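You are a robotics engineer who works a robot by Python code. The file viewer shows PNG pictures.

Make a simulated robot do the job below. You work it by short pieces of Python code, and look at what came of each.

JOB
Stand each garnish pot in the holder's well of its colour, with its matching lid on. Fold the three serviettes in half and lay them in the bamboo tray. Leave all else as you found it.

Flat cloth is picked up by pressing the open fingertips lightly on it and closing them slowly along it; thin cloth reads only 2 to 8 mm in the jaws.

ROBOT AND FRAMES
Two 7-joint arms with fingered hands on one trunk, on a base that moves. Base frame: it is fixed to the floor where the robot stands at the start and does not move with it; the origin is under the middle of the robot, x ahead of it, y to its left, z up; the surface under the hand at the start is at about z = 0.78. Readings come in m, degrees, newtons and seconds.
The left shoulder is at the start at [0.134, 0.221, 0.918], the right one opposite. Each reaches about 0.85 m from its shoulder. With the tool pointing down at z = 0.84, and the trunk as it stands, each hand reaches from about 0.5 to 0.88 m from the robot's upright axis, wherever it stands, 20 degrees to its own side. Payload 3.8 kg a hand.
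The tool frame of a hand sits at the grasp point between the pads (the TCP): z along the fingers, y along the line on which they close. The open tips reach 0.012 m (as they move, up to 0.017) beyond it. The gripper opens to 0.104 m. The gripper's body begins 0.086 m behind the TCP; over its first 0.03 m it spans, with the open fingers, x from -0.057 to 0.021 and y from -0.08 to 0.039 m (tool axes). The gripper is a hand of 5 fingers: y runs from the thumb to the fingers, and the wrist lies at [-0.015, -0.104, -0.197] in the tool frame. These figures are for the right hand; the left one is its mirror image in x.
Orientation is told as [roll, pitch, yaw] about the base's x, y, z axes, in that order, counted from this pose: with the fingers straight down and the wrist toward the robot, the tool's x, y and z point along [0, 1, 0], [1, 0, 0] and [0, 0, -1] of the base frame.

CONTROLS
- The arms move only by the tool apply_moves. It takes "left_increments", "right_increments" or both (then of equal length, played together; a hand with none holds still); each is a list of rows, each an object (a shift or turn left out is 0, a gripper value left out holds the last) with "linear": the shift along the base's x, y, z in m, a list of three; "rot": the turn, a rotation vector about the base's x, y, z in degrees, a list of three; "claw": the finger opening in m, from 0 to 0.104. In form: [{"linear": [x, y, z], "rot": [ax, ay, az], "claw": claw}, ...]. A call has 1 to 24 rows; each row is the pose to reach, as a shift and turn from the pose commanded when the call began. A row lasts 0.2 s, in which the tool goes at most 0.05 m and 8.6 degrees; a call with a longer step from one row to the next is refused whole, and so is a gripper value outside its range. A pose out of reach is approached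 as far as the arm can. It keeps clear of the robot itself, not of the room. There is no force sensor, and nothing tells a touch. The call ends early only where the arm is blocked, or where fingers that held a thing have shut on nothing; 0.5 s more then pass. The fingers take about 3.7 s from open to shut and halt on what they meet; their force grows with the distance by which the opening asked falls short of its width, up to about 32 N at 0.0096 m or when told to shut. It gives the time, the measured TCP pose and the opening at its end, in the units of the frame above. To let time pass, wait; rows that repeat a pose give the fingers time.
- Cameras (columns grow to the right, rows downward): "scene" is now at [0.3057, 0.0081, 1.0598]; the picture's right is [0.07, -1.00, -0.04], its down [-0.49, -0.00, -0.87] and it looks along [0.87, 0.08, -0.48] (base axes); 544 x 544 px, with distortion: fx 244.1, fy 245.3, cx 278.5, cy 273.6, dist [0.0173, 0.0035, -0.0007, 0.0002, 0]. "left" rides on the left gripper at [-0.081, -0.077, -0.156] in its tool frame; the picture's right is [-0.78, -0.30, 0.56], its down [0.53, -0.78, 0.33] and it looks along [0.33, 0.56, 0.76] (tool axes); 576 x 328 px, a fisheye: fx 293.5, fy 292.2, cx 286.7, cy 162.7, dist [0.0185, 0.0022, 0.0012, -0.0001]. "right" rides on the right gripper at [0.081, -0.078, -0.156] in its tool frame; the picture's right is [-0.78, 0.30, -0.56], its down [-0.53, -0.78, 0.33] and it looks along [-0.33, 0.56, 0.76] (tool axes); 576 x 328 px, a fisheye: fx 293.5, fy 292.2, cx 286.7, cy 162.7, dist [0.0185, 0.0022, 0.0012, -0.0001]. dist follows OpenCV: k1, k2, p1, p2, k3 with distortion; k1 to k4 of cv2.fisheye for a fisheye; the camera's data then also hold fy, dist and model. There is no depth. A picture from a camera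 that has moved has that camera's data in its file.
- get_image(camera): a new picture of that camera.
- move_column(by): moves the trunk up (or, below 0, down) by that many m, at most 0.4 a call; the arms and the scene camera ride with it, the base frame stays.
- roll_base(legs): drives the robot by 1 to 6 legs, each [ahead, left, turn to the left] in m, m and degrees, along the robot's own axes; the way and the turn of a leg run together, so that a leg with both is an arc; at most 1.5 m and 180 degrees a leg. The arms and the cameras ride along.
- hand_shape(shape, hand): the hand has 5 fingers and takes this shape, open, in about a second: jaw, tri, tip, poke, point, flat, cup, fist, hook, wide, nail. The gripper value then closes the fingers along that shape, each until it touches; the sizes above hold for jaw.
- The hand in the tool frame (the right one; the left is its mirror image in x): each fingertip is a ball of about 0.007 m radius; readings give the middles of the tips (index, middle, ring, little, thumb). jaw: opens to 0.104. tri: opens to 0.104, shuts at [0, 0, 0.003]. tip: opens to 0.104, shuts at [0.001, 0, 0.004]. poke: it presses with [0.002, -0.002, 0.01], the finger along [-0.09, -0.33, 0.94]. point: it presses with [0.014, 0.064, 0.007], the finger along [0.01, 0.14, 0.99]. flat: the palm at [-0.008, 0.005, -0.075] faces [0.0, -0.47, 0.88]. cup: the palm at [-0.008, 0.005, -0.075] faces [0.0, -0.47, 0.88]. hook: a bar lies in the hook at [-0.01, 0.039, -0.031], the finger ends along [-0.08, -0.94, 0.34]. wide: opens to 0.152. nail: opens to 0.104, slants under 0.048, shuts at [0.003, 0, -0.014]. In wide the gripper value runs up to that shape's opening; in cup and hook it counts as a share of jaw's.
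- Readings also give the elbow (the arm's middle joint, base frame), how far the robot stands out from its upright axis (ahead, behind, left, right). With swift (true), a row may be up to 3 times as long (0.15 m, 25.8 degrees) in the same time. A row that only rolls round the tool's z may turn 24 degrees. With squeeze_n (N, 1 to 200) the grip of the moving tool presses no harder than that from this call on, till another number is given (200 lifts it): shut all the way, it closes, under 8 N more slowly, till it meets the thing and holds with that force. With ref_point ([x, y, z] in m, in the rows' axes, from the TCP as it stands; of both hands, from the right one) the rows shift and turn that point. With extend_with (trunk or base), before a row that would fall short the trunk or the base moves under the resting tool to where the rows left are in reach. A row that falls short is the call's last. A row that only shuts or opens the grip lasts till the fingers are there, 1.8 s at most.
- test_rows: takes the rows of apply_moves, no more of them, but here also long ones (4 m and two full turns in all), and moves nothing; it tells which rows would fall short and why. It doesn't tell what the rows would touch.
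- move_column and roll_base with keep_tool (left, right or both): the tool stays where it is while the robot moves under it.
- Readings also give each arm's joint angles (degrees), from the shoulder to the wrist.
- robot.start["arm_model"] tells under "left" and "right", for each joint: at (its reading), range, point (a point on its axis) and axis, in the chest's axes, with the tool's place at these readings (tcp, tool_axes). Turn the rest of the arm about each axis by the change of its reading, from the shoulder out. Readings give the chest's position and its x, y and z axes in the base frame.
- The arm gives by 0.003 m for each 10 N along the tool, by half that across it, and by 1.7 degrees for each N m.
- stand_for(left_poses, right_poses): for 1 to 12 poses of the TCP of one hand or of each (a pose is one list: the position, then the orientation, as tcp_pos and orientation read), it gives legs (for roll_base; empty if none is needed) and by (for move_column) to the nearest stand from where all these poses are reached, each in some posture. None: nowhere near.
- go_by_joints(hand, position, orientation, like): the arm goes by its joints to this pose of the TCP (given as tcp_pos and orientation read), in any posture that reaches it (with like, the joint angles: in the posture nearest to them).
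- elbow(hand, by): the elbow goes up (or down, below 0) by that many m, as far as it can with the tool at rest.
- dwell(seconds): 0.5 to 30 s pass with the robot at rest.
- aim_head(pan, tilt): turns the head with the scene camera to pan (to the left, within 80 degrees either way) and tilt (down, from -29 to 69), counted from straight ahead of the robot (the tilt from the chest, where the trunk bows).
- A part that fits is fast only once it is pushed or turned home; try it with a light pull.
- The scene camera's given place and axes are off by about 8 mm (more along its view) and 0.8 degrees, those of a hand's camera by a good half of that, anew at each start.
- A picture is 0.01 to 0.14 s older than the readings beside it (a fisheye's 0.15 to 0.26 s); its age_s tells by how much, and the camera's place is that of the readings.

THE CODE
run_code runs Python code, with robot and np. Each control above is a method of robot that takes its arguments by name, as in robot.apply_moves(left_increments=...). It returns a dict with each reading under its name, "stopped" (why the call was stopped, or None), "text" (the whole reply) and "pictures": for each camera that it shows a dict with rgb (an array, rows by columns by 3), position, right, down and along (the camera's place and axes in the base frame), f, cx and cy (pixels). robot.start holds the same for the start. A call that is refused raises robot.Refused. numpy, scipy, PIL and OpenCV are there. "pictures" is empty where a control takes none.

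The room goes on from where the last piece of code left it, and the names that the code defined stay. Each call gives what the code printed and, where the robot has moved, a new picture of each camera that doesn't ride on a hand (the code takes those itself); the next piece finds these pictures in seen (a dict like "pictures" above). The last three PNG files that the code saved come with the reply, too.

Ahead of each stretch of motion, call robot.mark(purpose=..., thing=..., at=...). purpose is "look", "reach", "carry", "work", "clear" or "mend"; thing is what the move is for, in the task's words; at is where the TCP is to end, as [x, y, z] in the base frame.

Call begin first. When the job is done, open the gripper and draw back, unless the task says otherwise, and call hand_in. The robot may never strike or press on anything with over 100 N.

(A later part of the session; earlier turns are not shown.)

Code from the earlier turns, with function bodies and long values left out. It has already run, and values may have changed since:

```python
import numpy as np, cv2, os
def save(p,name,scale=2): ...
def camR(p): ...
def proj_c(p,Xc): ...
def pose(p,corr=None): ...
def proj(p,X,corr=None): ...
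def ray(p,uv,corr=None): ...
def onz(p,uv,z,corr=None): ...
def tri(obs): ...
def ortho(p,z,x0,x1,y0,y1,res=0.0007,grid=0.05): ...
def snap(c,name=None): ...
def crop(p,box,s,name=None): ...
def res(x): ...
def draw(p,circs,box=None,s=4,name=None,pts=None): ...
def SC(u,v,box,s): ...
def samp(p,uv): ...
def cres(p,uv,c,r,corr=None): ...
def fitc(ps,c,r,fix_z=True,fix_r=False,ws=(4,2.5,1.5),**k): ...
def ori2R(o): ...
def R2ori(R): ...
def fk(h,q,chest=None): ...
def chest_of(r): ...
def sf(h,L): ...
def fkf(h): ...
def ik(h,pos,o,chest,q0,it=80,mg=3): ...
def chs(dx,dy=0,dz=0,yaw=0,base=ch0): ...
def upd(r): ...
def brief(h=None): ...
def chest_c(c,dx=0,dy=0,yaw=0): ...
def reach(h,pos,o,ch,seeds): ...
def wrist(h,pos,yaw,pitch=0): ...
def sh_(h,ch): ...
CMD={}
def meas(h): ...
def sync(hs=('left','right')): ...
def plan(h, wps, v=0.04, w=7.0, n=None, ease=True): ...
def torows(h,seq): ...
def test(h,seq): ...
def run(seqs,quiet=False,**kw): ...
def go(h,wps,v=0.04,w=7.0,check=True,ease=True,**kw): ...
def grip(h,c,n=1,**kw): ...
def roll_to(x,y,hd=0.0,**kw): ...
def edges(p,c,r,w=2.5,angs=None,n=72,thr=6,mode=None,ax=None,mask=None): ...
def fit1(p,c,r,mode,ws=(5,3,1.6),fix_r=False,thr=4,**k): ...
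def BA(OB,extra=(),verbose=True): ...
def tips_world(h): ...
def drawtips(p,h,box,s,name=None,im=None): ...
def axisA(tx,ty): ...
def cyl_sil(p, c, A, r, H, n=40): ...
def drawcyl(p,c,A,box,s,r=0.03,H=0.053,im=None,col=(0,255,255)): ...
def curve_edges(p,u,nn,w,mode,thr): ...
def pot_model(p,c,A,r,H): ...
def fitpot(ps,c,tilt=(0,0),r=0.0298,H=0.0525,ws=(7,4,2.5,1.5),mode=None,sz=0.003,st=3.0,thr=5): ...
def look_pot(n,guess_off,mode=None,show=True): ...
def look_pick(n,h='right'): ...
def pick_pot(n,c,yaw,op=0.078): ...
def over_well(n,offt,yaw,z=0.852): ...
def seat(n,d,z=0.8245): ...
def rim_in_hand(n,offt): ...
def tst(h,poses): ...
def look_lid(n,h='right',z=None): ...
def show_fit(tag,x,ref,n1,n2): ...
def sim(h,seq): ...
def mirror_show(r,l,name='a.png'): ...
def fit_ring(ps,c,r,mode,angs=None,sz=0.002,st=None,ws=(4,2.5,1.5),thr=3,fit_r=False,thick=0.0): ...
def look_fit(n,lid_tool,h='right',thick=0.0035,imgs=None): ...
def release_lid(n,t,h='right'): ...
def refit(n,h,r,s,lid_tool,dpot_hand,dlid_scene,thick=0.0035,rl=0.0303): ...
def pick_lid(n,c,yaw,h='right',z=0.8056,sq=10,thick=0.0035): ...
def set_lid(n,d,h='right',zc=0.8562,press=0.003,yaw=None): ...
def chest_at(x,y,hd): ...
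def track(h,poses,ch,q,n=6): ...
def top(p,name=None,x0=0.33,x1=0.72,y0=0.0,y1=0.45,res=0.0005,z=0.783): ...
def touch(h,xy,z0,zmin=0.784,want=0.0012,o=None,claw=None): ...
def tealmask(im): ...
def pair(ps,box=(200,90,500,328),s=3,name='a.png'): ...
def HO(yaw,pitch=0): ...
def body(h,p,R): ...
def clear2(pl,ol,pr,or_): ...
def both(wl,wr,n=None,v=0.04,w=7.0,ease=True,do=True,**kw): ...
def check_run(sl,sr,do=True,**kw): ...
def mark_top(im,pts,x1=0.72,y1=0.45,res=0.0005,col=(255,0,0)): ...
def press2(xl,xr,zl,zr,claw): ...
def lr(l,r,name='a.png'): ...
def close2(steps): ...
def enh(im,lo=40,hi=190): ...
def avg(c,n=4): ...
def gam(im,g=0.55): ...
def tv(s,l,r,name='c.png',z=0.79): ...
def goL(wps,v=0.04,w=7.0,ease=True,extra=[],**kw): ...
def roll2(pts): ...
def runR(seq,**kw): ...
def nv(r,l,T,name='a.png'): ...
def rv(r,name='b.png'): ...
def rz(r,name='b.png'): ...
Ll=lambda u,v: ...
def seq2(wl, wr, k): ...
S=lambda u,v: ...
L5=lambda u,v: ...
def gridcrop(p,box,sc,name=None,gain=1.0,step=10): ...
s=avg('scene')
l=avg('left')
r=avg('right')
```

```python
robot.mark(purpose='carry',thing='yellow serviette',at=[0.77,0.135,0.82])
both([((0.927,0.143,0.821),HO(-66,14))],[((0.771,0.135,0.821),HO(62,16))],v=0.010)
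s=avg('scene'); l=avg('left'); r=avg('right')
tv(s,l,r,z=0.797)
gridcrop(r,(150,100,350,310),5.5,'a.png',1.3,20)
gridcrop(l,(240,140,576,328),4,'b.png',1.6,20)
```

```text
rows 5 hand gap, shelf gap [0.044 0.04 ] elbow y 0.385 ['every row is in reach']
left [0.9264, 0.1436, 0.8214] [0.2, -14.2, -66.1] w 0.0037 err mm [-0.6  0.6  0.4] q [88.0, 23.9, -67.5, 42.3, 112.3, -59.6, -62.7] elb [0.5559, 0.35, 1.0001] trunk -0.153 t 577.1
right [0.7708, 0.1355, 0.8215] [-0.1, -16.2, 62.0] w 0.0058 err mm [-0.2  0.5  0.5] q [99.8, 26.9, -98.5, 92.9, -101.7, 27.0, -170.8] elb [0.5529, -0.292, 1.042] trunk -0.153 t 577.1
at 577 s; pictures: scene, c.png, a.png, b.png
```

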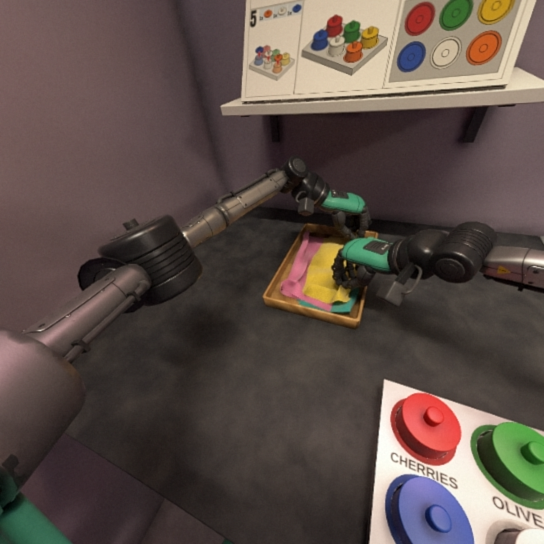

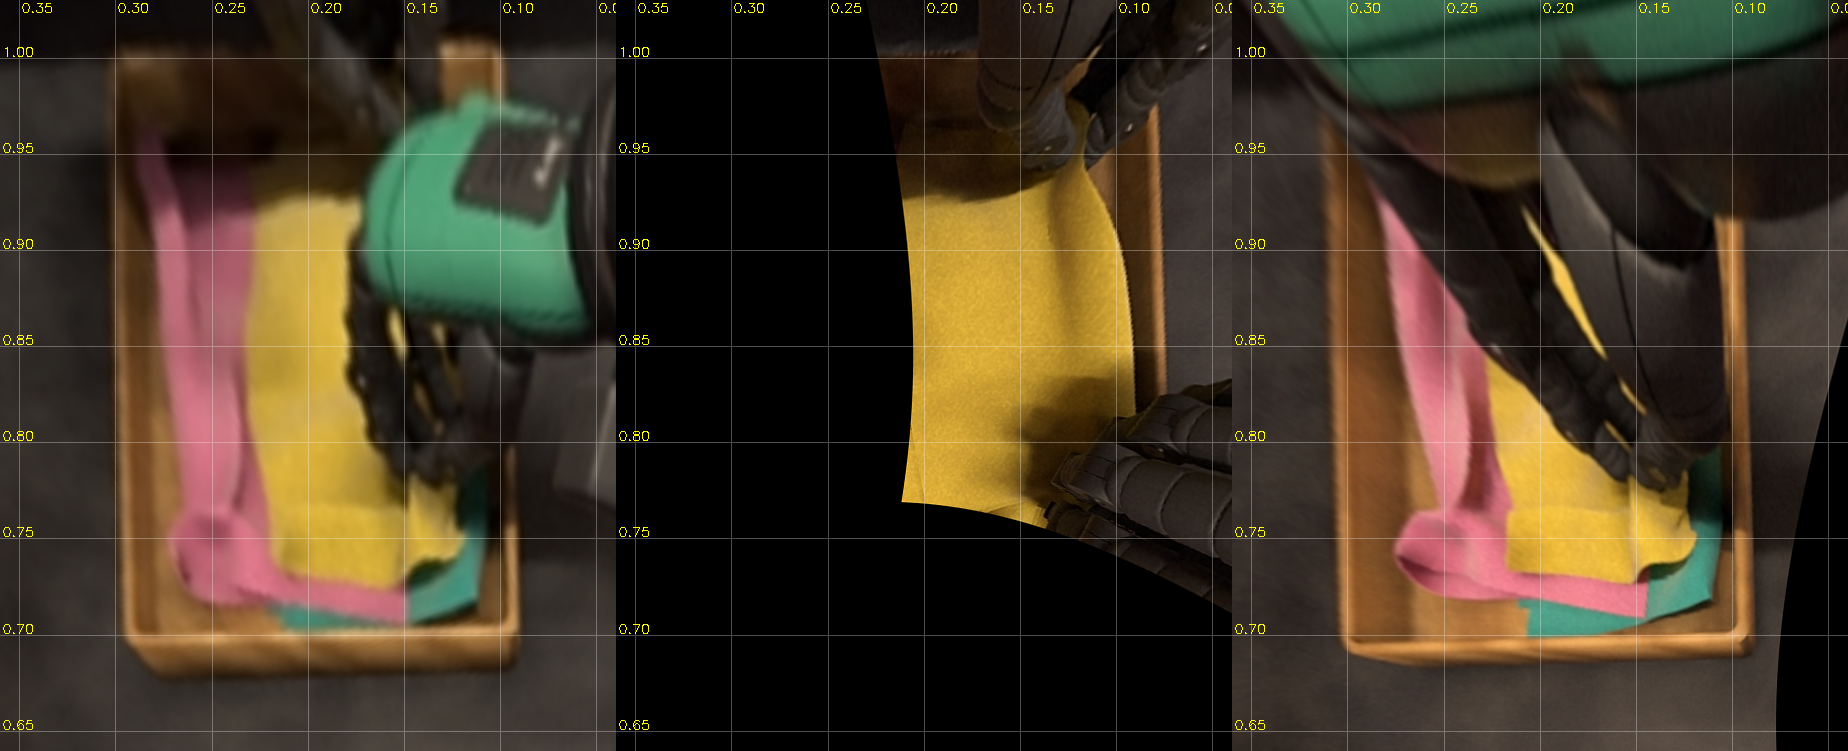

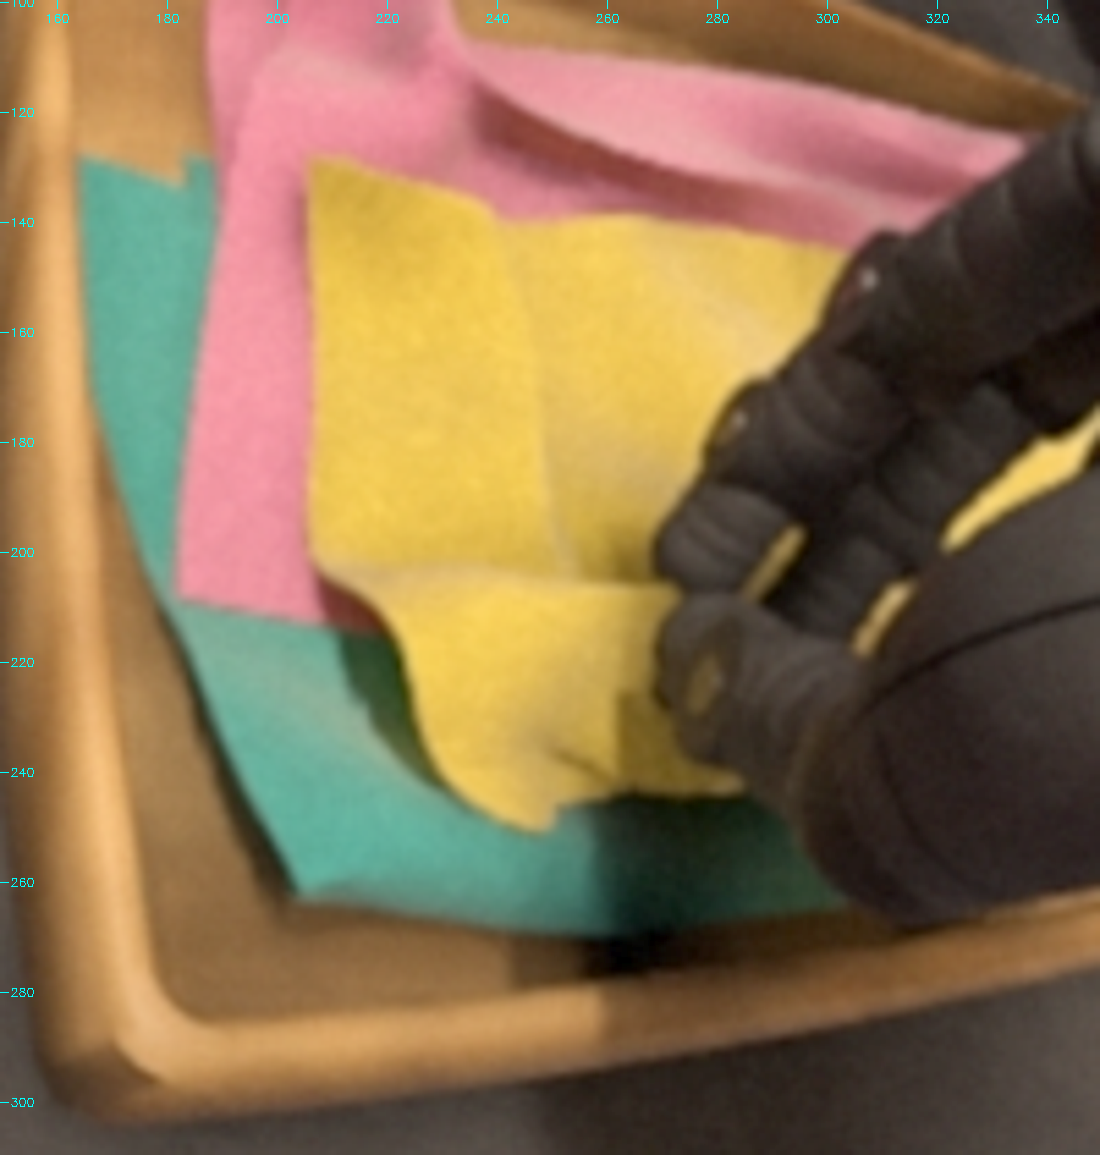

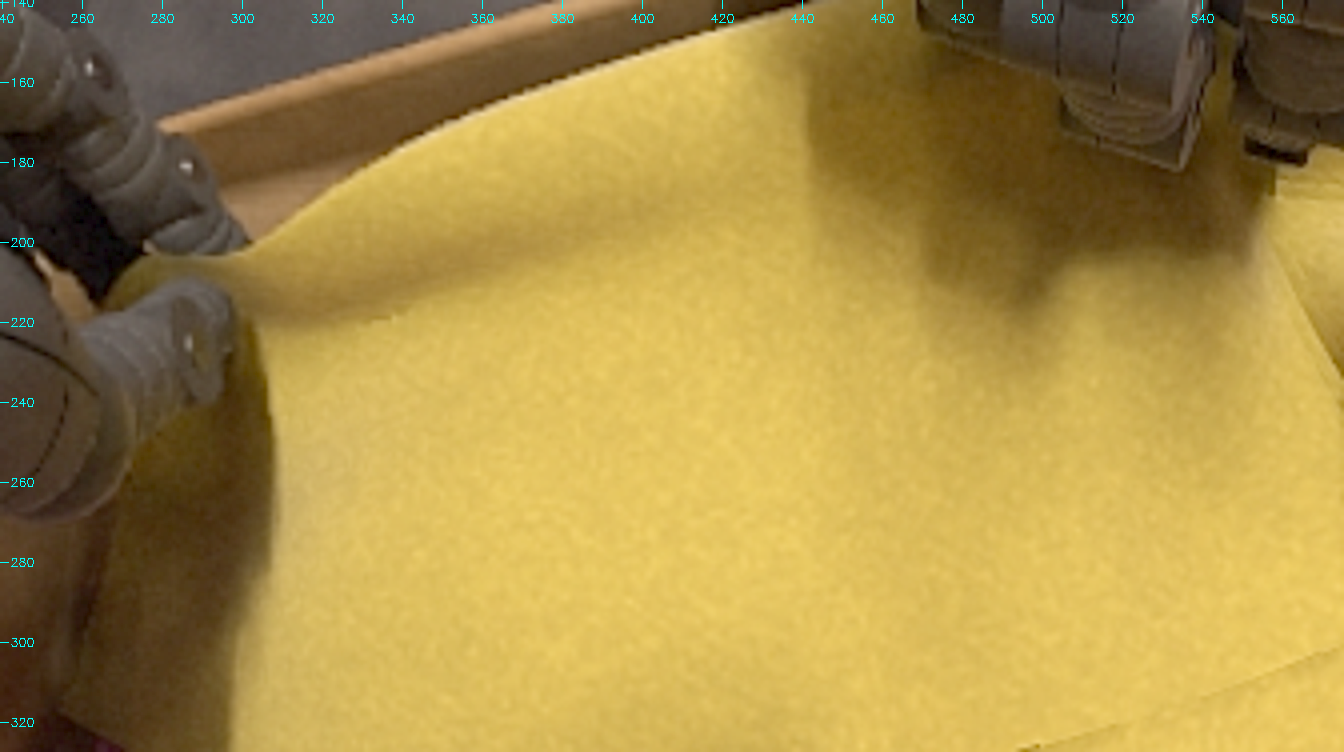

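```python
robot.mark(purpose='clear',thing='yellow serviette',at=[0.768,0.135,0.85])
run({'left':[(CMD['left'][0],CMD['left'][1],0.024)],'right':[(CMD['right'][0],CMD['right'][1],0.024)]})
both([((0.926,0.144,0.838),HO(-65,17),0.028),((0.915,0.160,0.858),HO(-60,21),0.036)],[((0.770,0.135,0.838),HO(61,16),0.028),((0.757,0.125,0.862),HO(58,15),0.036)],v=0.014)
s=avg('scene'); l=avg('left'); r=avg('right')
tv(s,l,r,z=0.797)
gridcrop(r,(150,100,400,328),5,'a.png',1.3,20)
gridcrop(l,(240,140,576,328),4,'b.png',1.6,20)
```

```text
left [0.9264, 0.1439, 0.8215] [0.2, -14.2, -66.0] w 0.0248 err mm [-0.6  0.9  0.5] q [88.0, 24.0, -67.5, 42.4, 112.3, -59.6, -62.7] elb [0.5551, 0.35, 1.0003] trunk -0.153 t 578.3
right [0.7707, 0.1357, 0.8217] [-0.1, -16.2, 62.0] w 0.0229 err mm [-0.3  0.7  0.7] q [99.9, 26.9, -98.4, 92.9, -101.7, 27.1, -170.7] elb [0.5529, -0.292, 1.042] trunk -0.153 t 578.3
rows 5 hand gap, shelf gap [0.048 0.035] elbow y 0.414 ['every row is in reach']
left [0.9142, 0.1604, 0.8581] [0.1, -20.9, -59.9] w 0.0356 err mm [-0.8  0.4  0.1] q [85.1, 36.3, -66.2, 61.1, 113.6, -50.7, -53.1] elb [0.5271, 0.4079, 0.996] trunk -0.153 t 579.8
right [0.7574, 0.1247, 0.8628] [-0.1, -15.0, 58.1] w 0.0342 err mm [ 0.4 -0.3  0.8] q [105.1, 30.1, -97.7, 100.2, -107.4, 32.5, -158.3] elb [0.5479, -0.3069, 1.068] trunk -0.153 t 579.8
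at 580 s; pictures: scene, c.png, a.png, b.png
```

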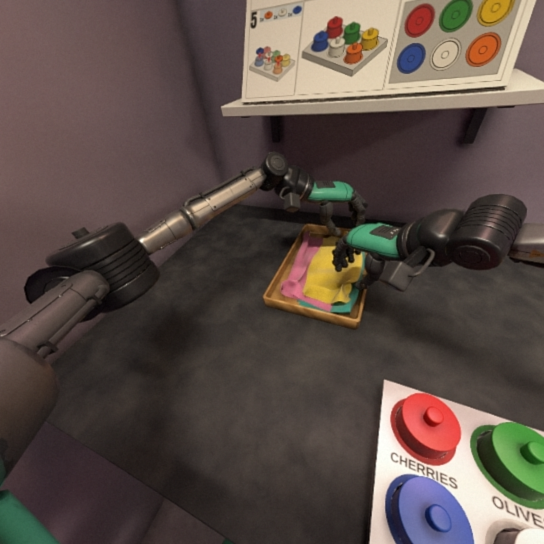

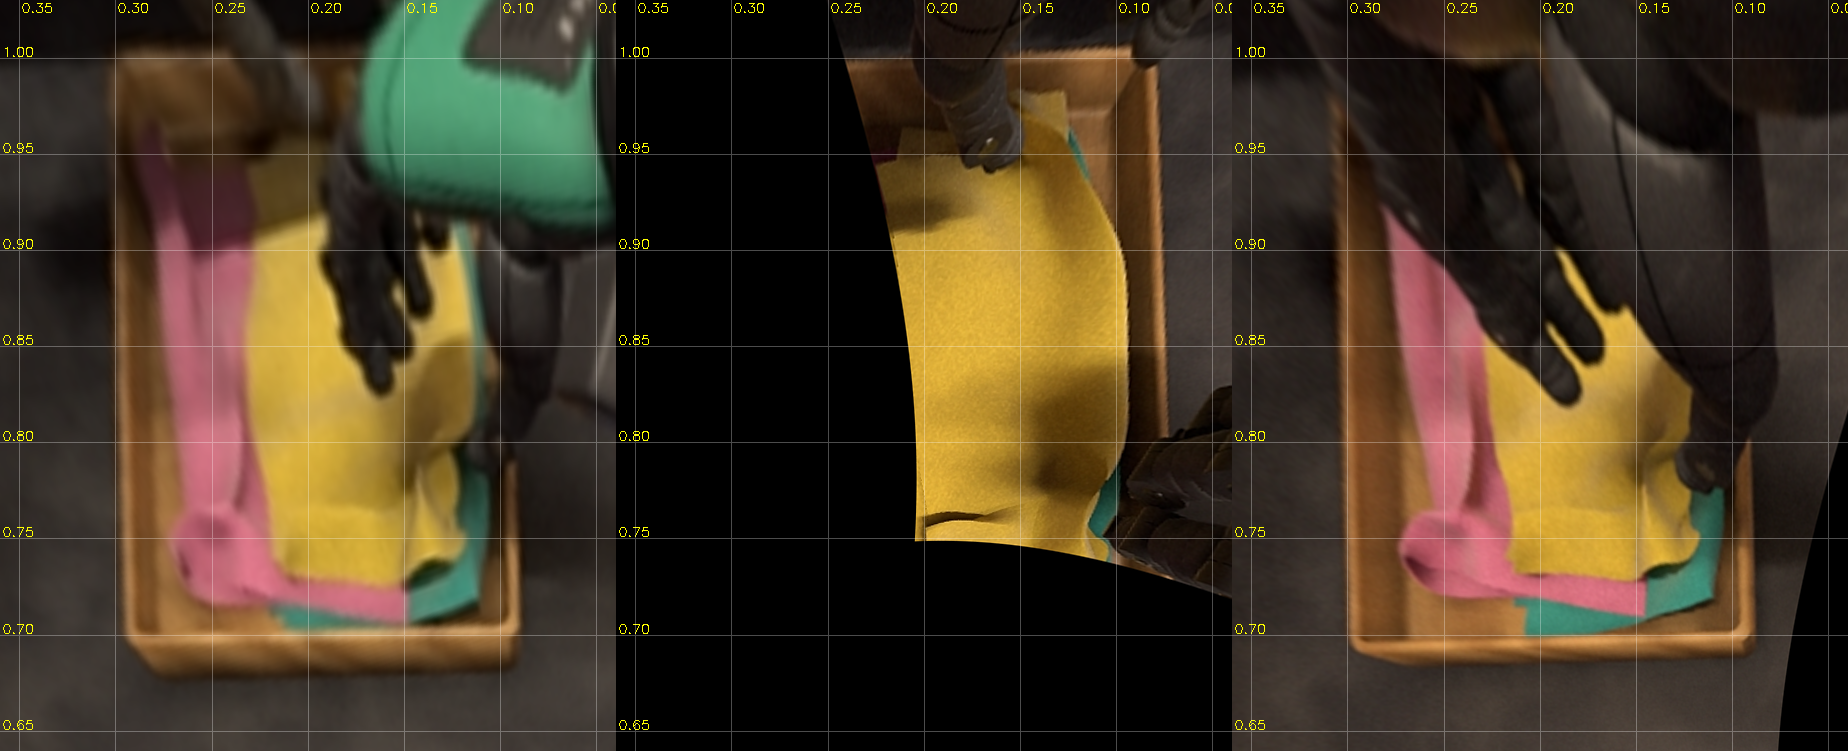

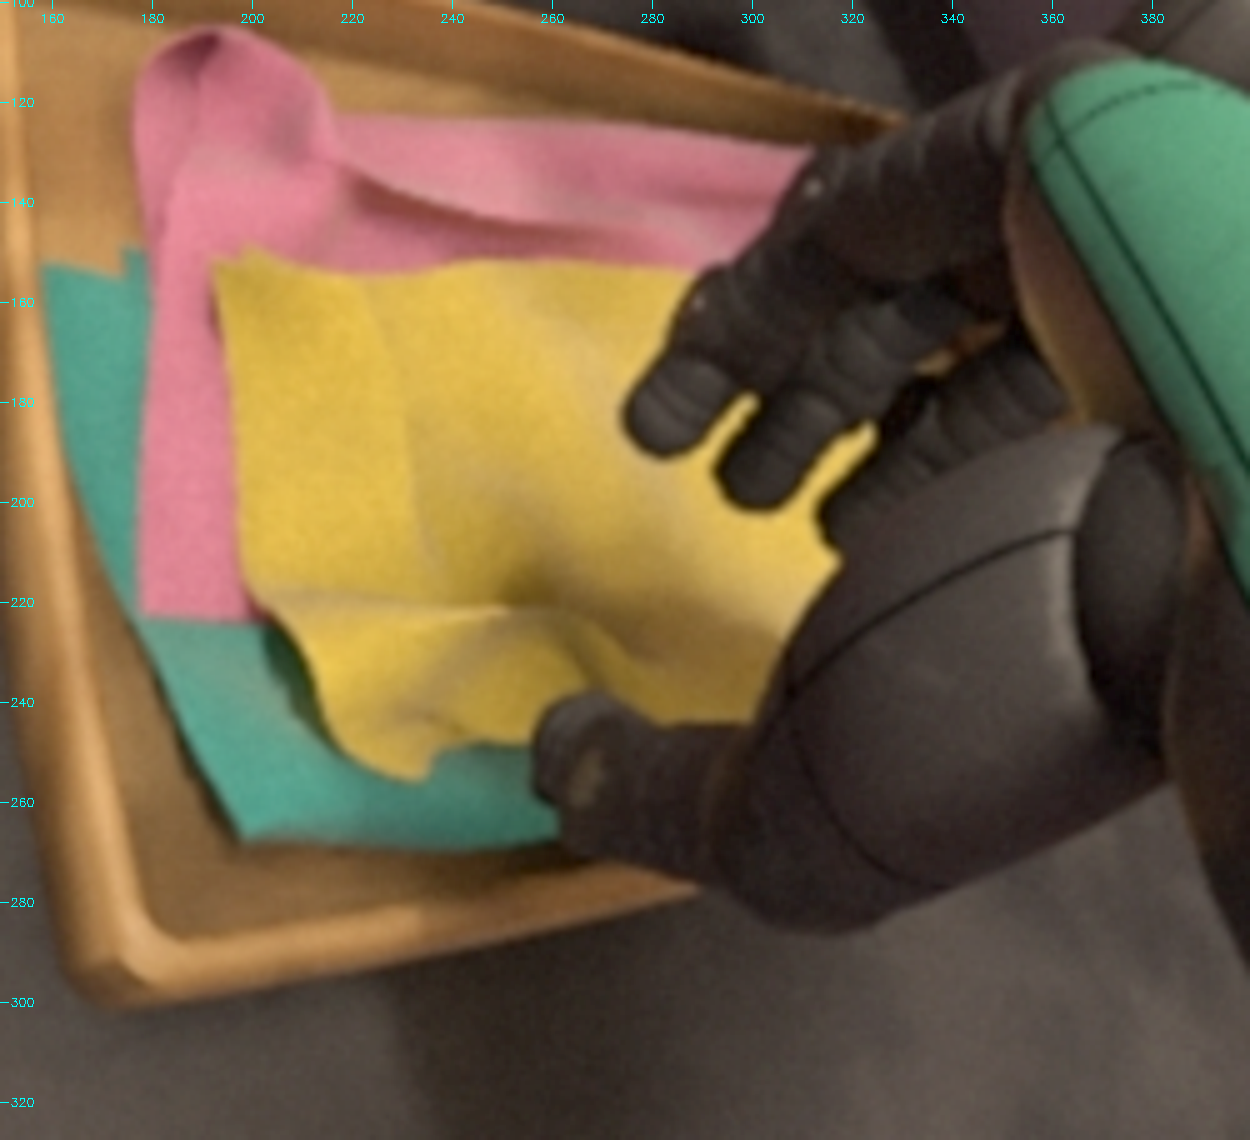

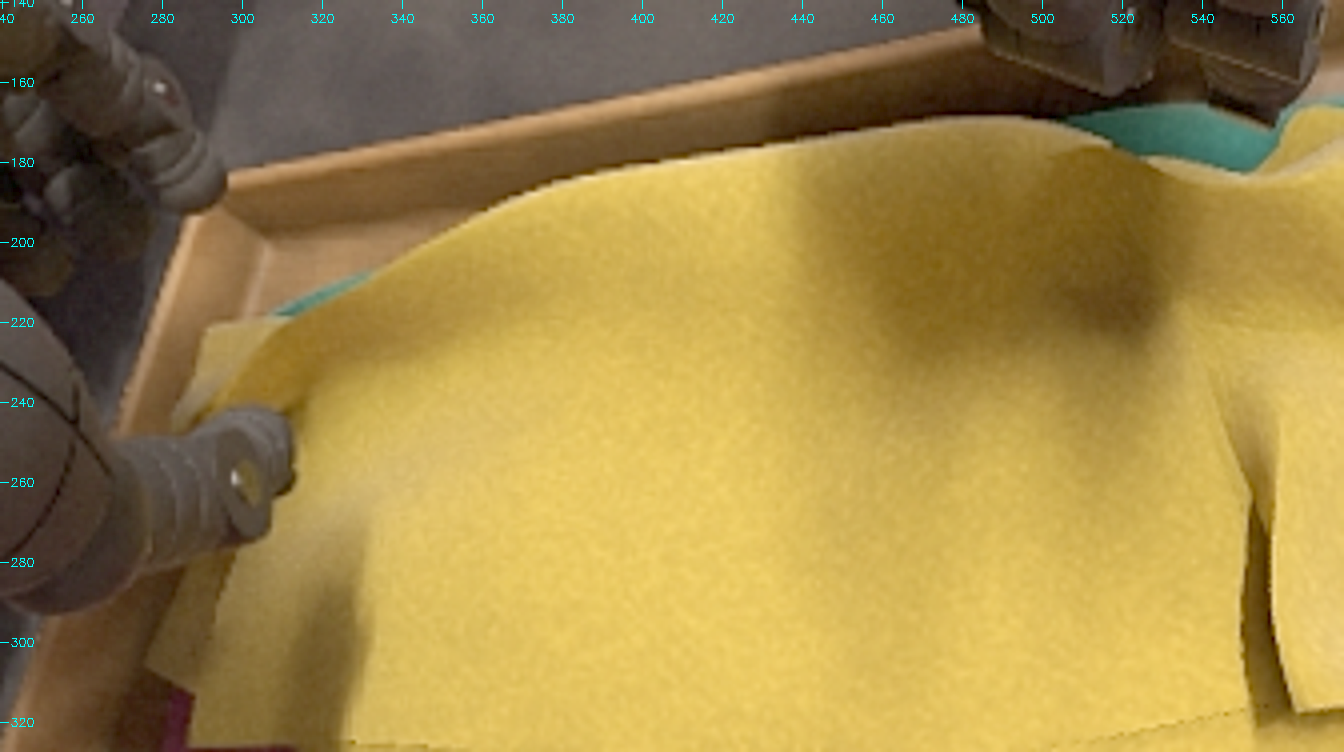

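```python
s=avg('scene',8)
gridcrop(s,(265,215,385,330),9,'a.png',1.2,10)
print(l['position'],r['position'],s['position'])
for z in (0.80,0.81,0.82,0.83):
    print(z,'L sil',onz(l,[(291,221),(310,218),(345,200),(380,185),(440,175),(490,168),(520,177),(548,185),(565,167)],z).round(3).tolist())
    print('    R',onz(r,[(204,221),(235,220),(260,222),(218,249),(234,255),(240,249),(255,248)],z).round(3).tolist())
```

```text
[0.78   0.2309 0.9749] [0.6264 0.0695 0.9936] [0.3982 0.0784 1.1961]
0.8 L sil [[0.977, 0.13, 0.8], [0.954, 0.128, 0.8], [0.92, 0.111, 0.8], [0.889, 0.1, 0.8], [0.838, 0.099, 0.8], [0.799, 0.099, 0.8], [0.779, 0.111, 0.8], [0.761, 0.12, 0.8], [0.747, 0.109, 0.8]]
    R [[0.731, 0.146, 0.8], [0.76, 0.147, 0.8], [0.785, 0.144, 0.8], [0.738, 0.122, 0.8], [0.751, 0.117, 0.8], [0.758, 0.121, 0.8], [0.773, 0.121, 0.8]]
0.81 L sil [[0.966, 0.136, 0.81], [0.944, 0.134, 0.81], [0.913, 0.118, 0.81], [0.883, 0.108, 0.81], [0.834, 0.106, 0.81], [0.798, 0.107, 0.81], [0.779, 0.117, 0.81], [0.762, 0.126, 0.81], [0.749, 0.115, 0.81]]
    R [[0.725, 0.142, 0.81], [0.753, 0.142, 0.81], [0.777, 0.14, 0.81], [0.732, 0.12, 0.81], [0.744, 0.114, 0.81], [0.751, 0.118, 0.81], [0.765, 0.118, 0.81]]
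0.82 L sil [[0.954, 0.142, 0.82], [0.934, 0.139, 0.82], [0.905, 0.125, 0.82], [0.876, 0.115, 0.82], [0.831, 0.114, 0.82], [0.797, 0.114, 0.82], [0.779, 0.124, 0.82], [0.763, 0.132, 0.82], [0.751, 0.122, 0.82]]
    R [[0.72, 0.138, 0.82], [0.746, 0.138, 0.82], [0.769, 0.136, 0.82], [0.726, 0.117, 0.82], [0.738, 0.111, 0.82], [0.744, 0.116, 0.82], [0.757, 0.115, 0.82]]
0.83 L sil [[0.943, 0.147, 0.83], [0.924, 0.145, 0.83], [0.897, 0.132, 0.83], [0.87, 0.122, 0.83], [0.828, 0.121, 0.83], [0.796, 0.122, 0.83], [0.779, 0.131, 0.83], [0.764, 0.138, 0.83], [0.752, 0.129, 0.83]]
    R [[0.714, 0.134, 0.83], [0.739, 0.134, 0.83], [0.761, 0.132, 0.83], [0.72, 0.114, 0.83], [0.731, 0.109, 0.83], [0.737, 0.113, 0.83], [0.75, 0.113, 0.83]]
at 580 s; pictures: a.png
```

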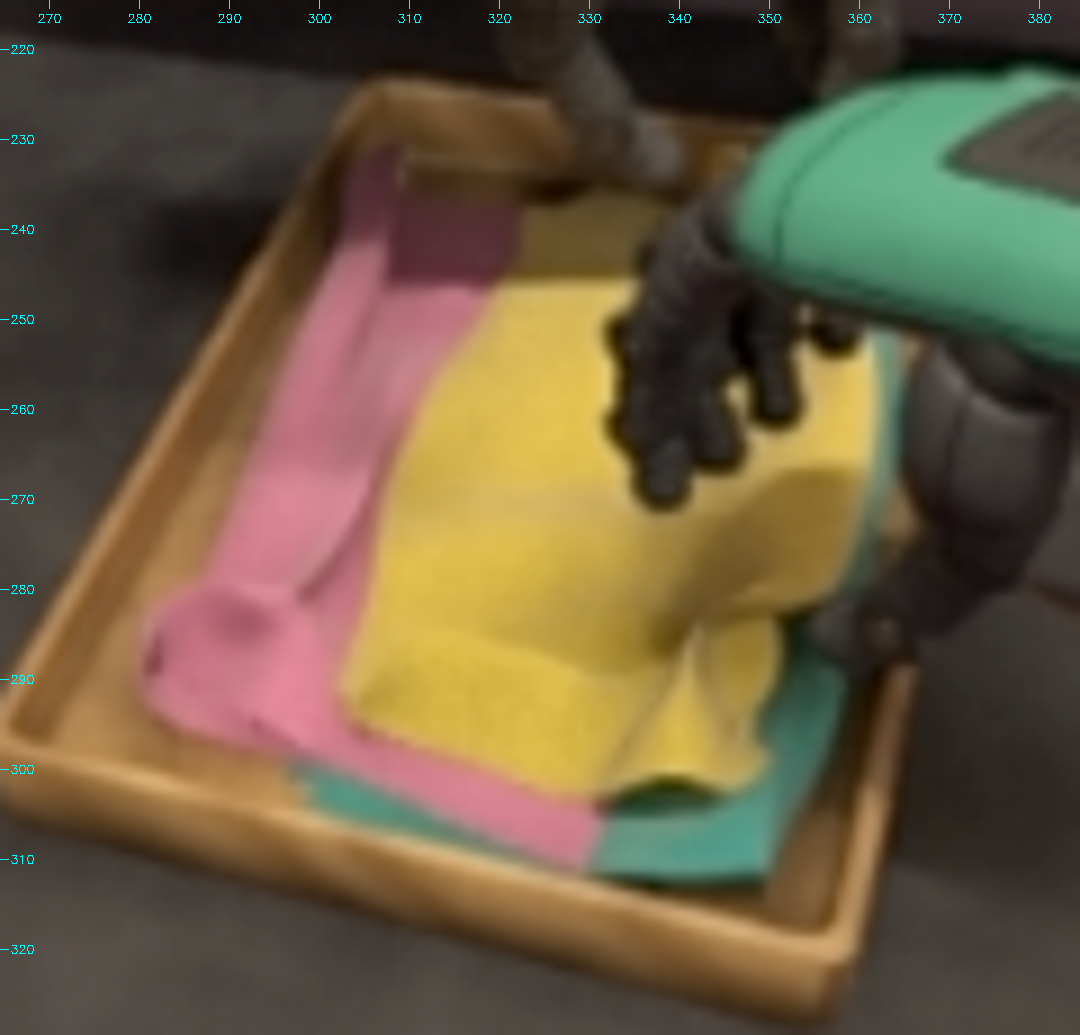

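```python
robot.mark(purpose='clear',thing='yellow serviette',at=[0.66,0.0,0.925])
runR(plan('right',[((0.735,0.09,0.895),HO(53,12),0.05),((0.66,0.0,0.925),HO(42,8),0.07)],v=0.035))
s=avg('scene',8); l=avg('left'); r=avg('right',8)
tv(s,l,r,z=0.80)
gridcrop(s,(260,210,390,335),9,'a.png',1.2,10)
gridcrop(r,(140,0,480,260),3.6,'b.png',1.3,20)
```

```text
every row is in reach
right [0.6598, 0.0003, 0.9261] [-0.1, -8.2, 42.0] w 0.0706 err mm [-0.2  0.3  1.1] q [116.5, 55.8, -94.9, 132.5, -110.6, 53.4, -135.8] elb [0.4641, -0.41, 1.106] trunk -0.153 t 581.4
at 581 s; pictures: scene, c.png, a.png, b.png
```

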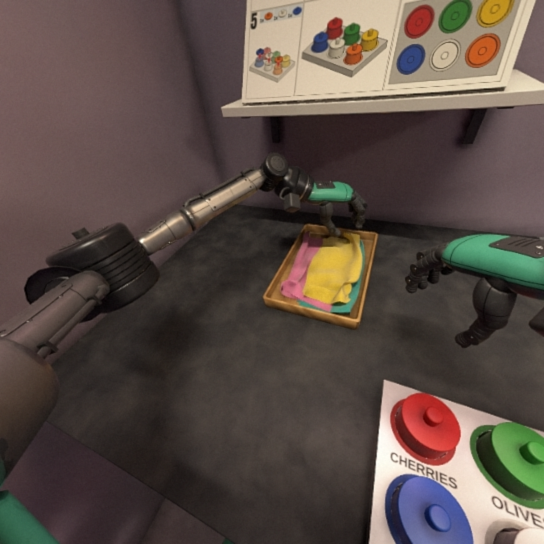

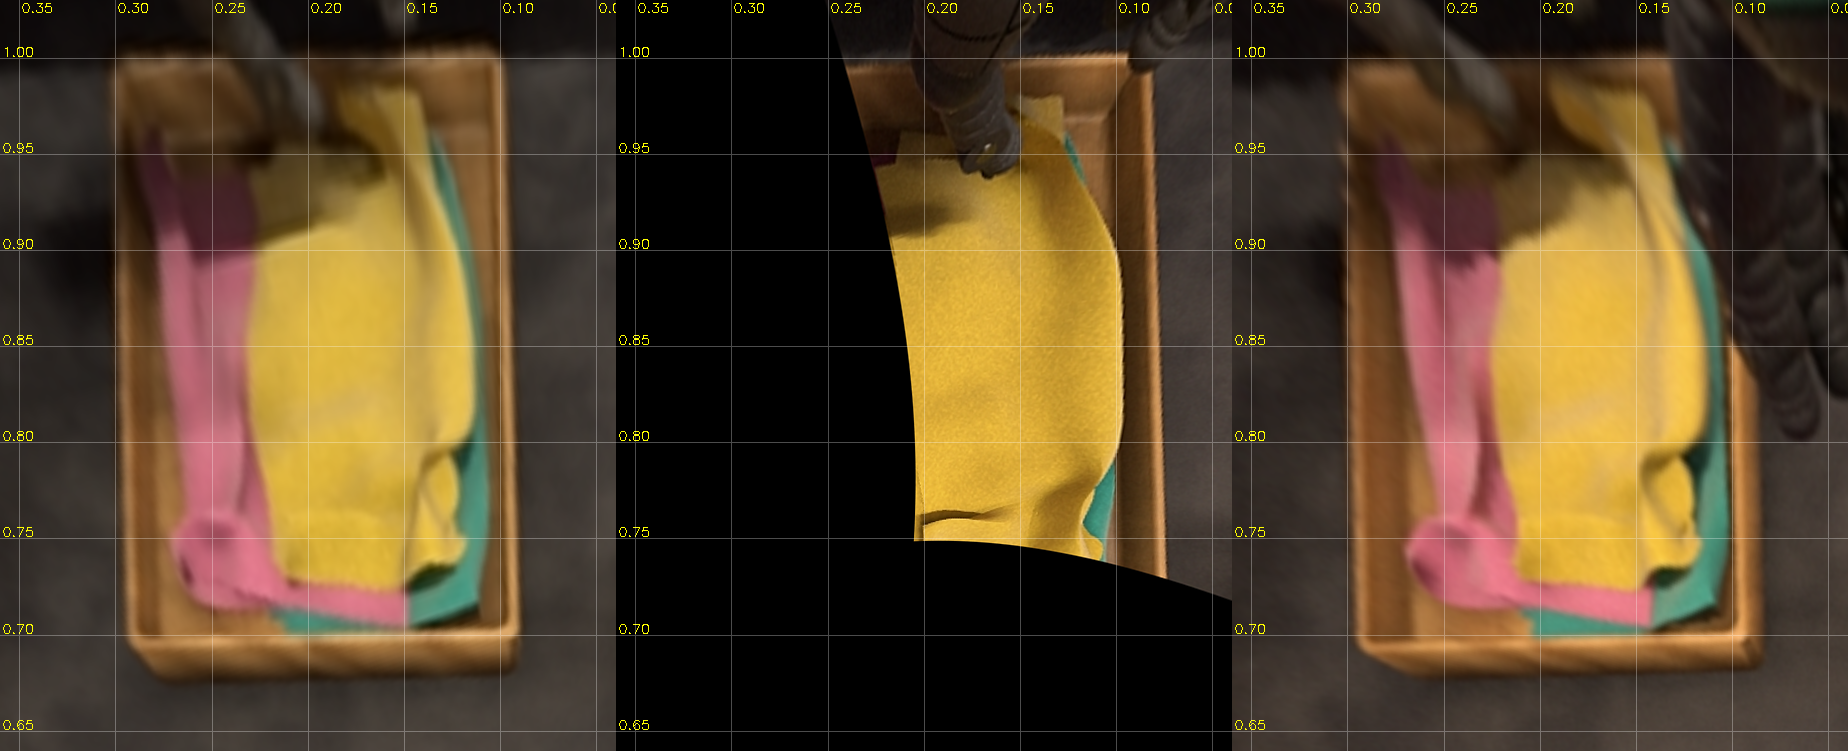

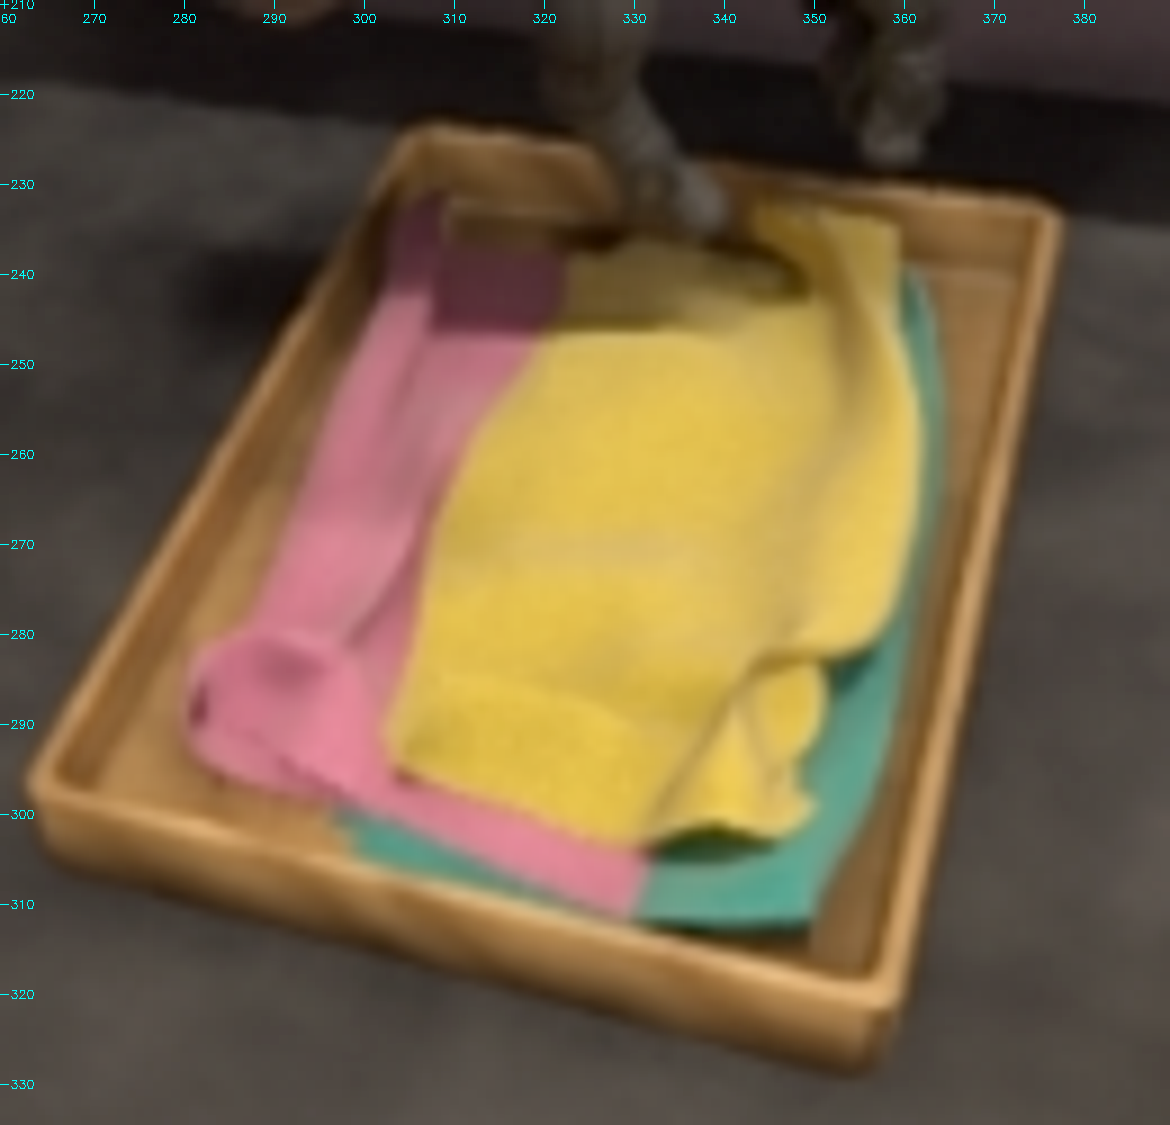

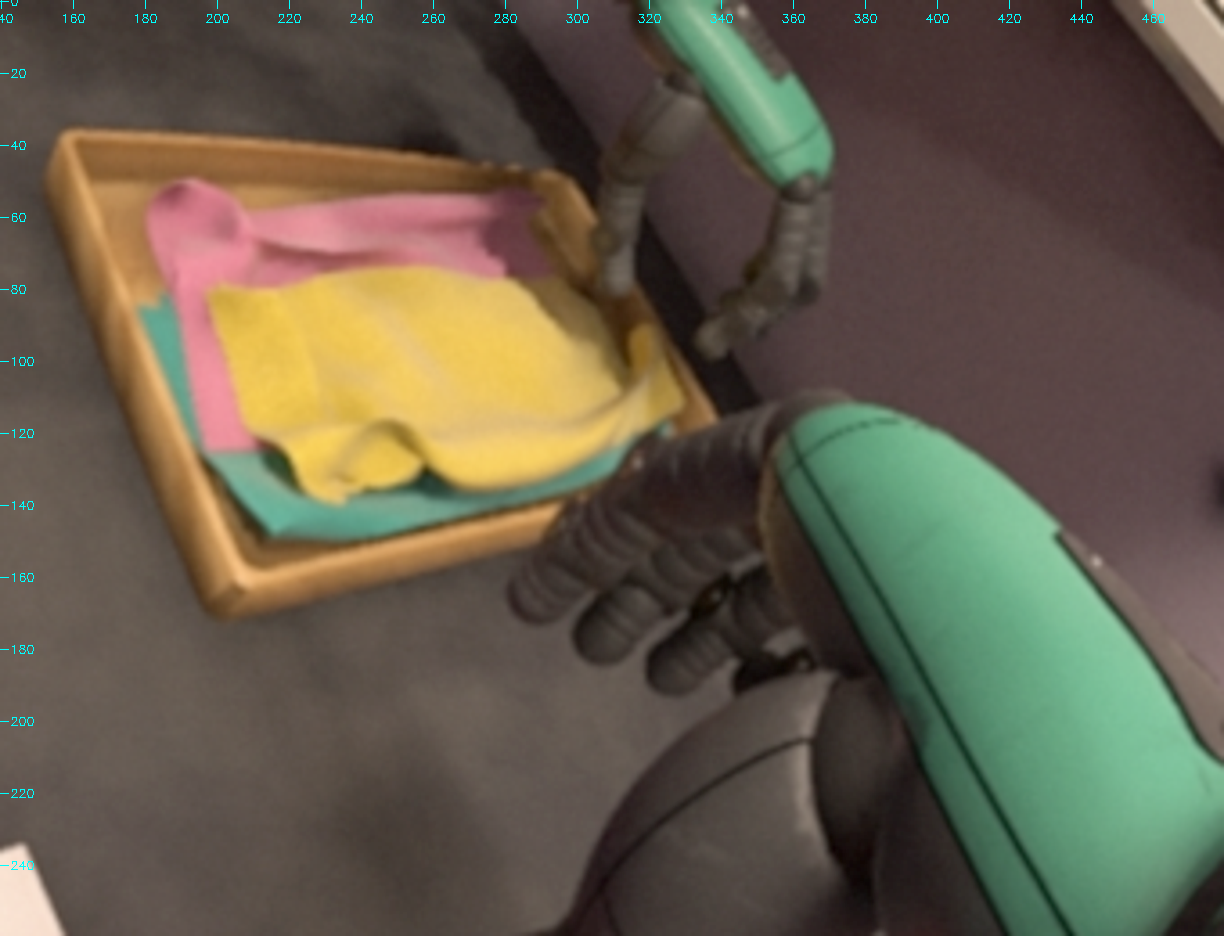

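```python
print('far end',tri([(l,(291,221)),(r,(329,113)),(s,(359,234.5))]))
print('far crest',tri([(l,(283,243)),(r,(322,96))]))
print('near belly',tri([(r,(234,139)),(s,(350,299))]), tri([(l,(565,167)),(r,(234,139))]))
print('notch',tri([(l,(548,185)),(r,(245,118))]),tri([(s,(343,284.5)),(r,(245,118))]))
for z in (0.795,0.80,0.81,0.82,0.83):
    print(z,'S',onz(s,[(357,280),(360.5,270),(362,258),(359,247)],z).round(3).tolist(),'R',onz(r,[(265,135),(275,136),(295,132),(310,122)],z).round(3).tolist())
gridcrop(r,(190,60,340,160),9,'b.png',1.2,10)
```

```text
far end (array([0.962 , 0.1386, 0.8113]), [[0.9, 2.1], [1.2, -1.6], [1.0, 0.8]])
far crest (array([0.9485, 0.1646, 0.8226]), [[2.0, 1.5], [1.1, -0.2]])
near belly (array([0.7497, 0.1177, 0.7987]), [[0.3, -0.2], [-0.0, 0.3]]) (array([0.7458, 0.1136, 0.805 ]), [[2.4, 1.8], [1.5, 0.5]])
notch (array([0.7618, 0.1333, 0.8207]), [[1.2, 1.0], [0.7, 0.2]]) (array([0.7686, 0.1378, 0.8147]), [[-0.1, 0.7], [1.1, -0.6]])
0.795 S [[0.813, 0.116, 0.795], [0.848, 0.114, 0.795], [0.892, 0.119, 0.795], [0.934, 0.134, 0.795]] R [[0.806, 0.118, 0.795], [0.823, 0.114, 0.795], [0.867, 0.116, 0.795], [0.915, 0.13, 0.795]]
0.8 S [[0.808, 0.115, 0.8], [0.843, 0.114, 0.8], [0.886, 0.118, 0.8], [0.927, 0.133, 0.8]] R [[0.801, 0.116, 0.8], [0.818, 0.112, 0.8], [0.861, 0.114, 0.8], [0.908, 0.128, 0.8]]
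0.81 S [[0.798, 0.114, 0.81], [0.831, 0.113, 0.81], [0.874, 0.118, 0.81], [0.914, 0.132, 0.81]] R [[0.79, 0.111, 0.81], [0.807, 0.108, 0.81], [0.849, 0.109, 0.81], [0.894, 0.123, 0.81]]
0.82 S [[0.787, 0.113, 0.82], [0.82, 0.112, 0.82], [0.861, 0.117, 0.82], [0.9, 0.131, 0.82]] R [[0.78, 0.107, 0.82], [0.796, 0.103, 0.82], [0.836, 0.105, 0.82], [0.88, 0.118, 0.82]]
0.83 S [[0.777, 0.113, 0.83], [0.809, 0.112, 0.83], [0.849, 0.116, 0.83], [0.887, 0.129, 0.83]] R [[0.77, 0.102, 0.83], [0.785, 0.099, 0.83], [0.824, 0.1, 0.83], [0.866, 0.113, 0.83]]
at 581 s; pictures: b.png
```

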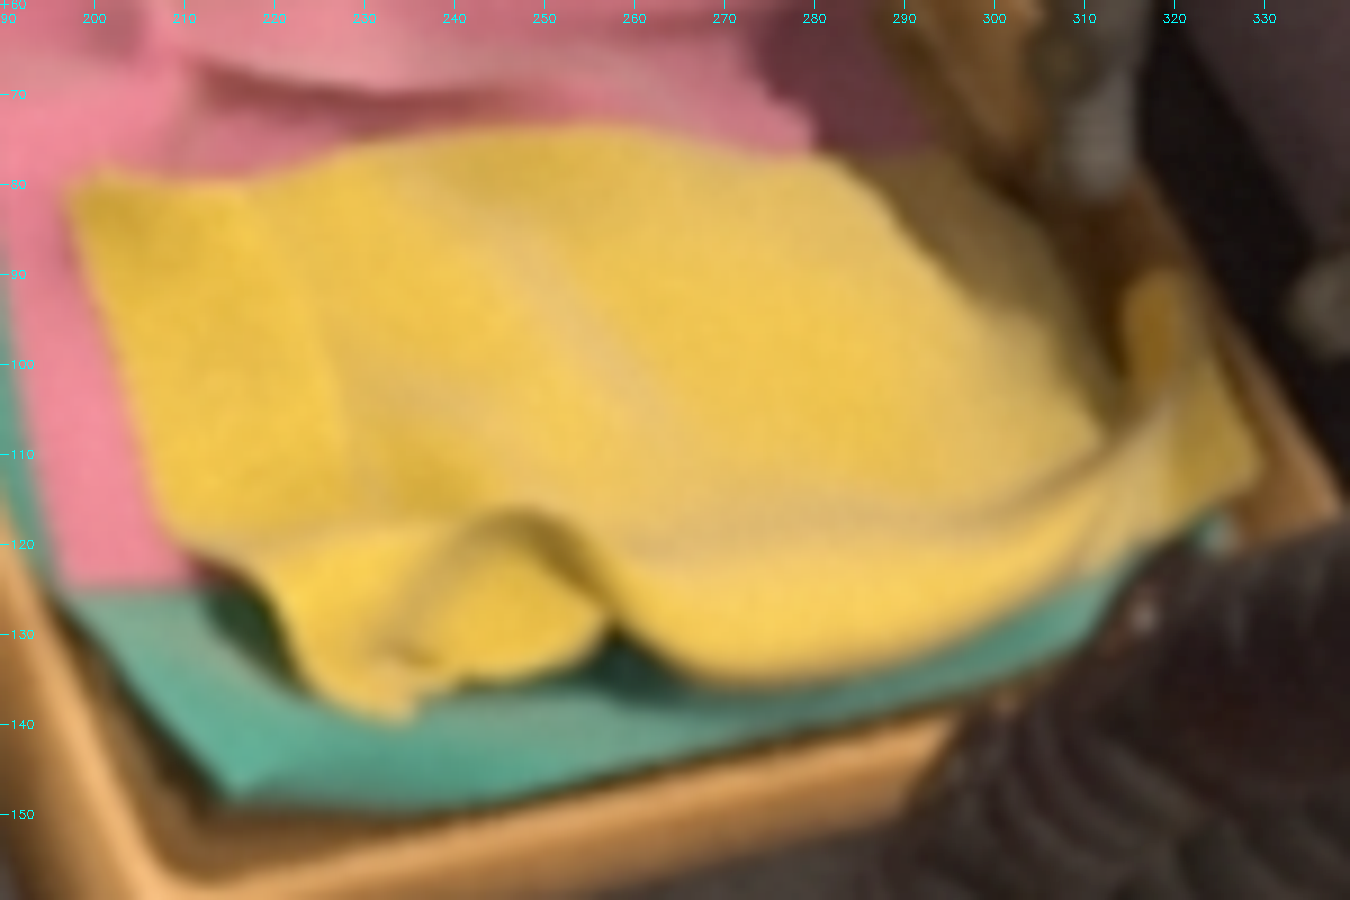

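```python
robot.mark(purpose='work',thing='yellow serviette',at=[0.925,0.143,0.812])
goL([((0.921,0.190,0.840),HO(-62,16),0.02,0.015),((0.925,0.192,0.814),HO(-63,10),0.013,0.012),((0.925,0.170,0.812),HO(-63,9),0.013,0.009),((0.925,0.143,0.811),HO(-63,9),0.013,0.009),((0.918,0.140,0.835),HO(-61,13),0.013,0.012),((0.895,0.145,0.85),HO(-57,12),0.013,0.02)])
s=avg('scene',6); l=avg('left'); r=avg('right',6)
tv(s,l,r,z=0.80)
gridcrop(s,(260,210,390,335),9,'a.png',1.2,10)
gridcrop(r,(190,60,340,160),9,'b.png',1.2,10)
```

```text
rows 15 [0.148 0.033] elbow 0.413 every row is in reach
left [0.8943, 0.1454, 0.8504] [0.3, -12.1, -57.1] w 0.013 err mm [-0.7  0.4  0.4] q [89.6, 37.4, -73.6, 68.7, 103.3, -50.2, -36.6] elb [0.5289, 0.4109, 1.0119] trunk -0.153 t 584.8
at 585 s; pictures: scene, c.png, a.png, b.png
```

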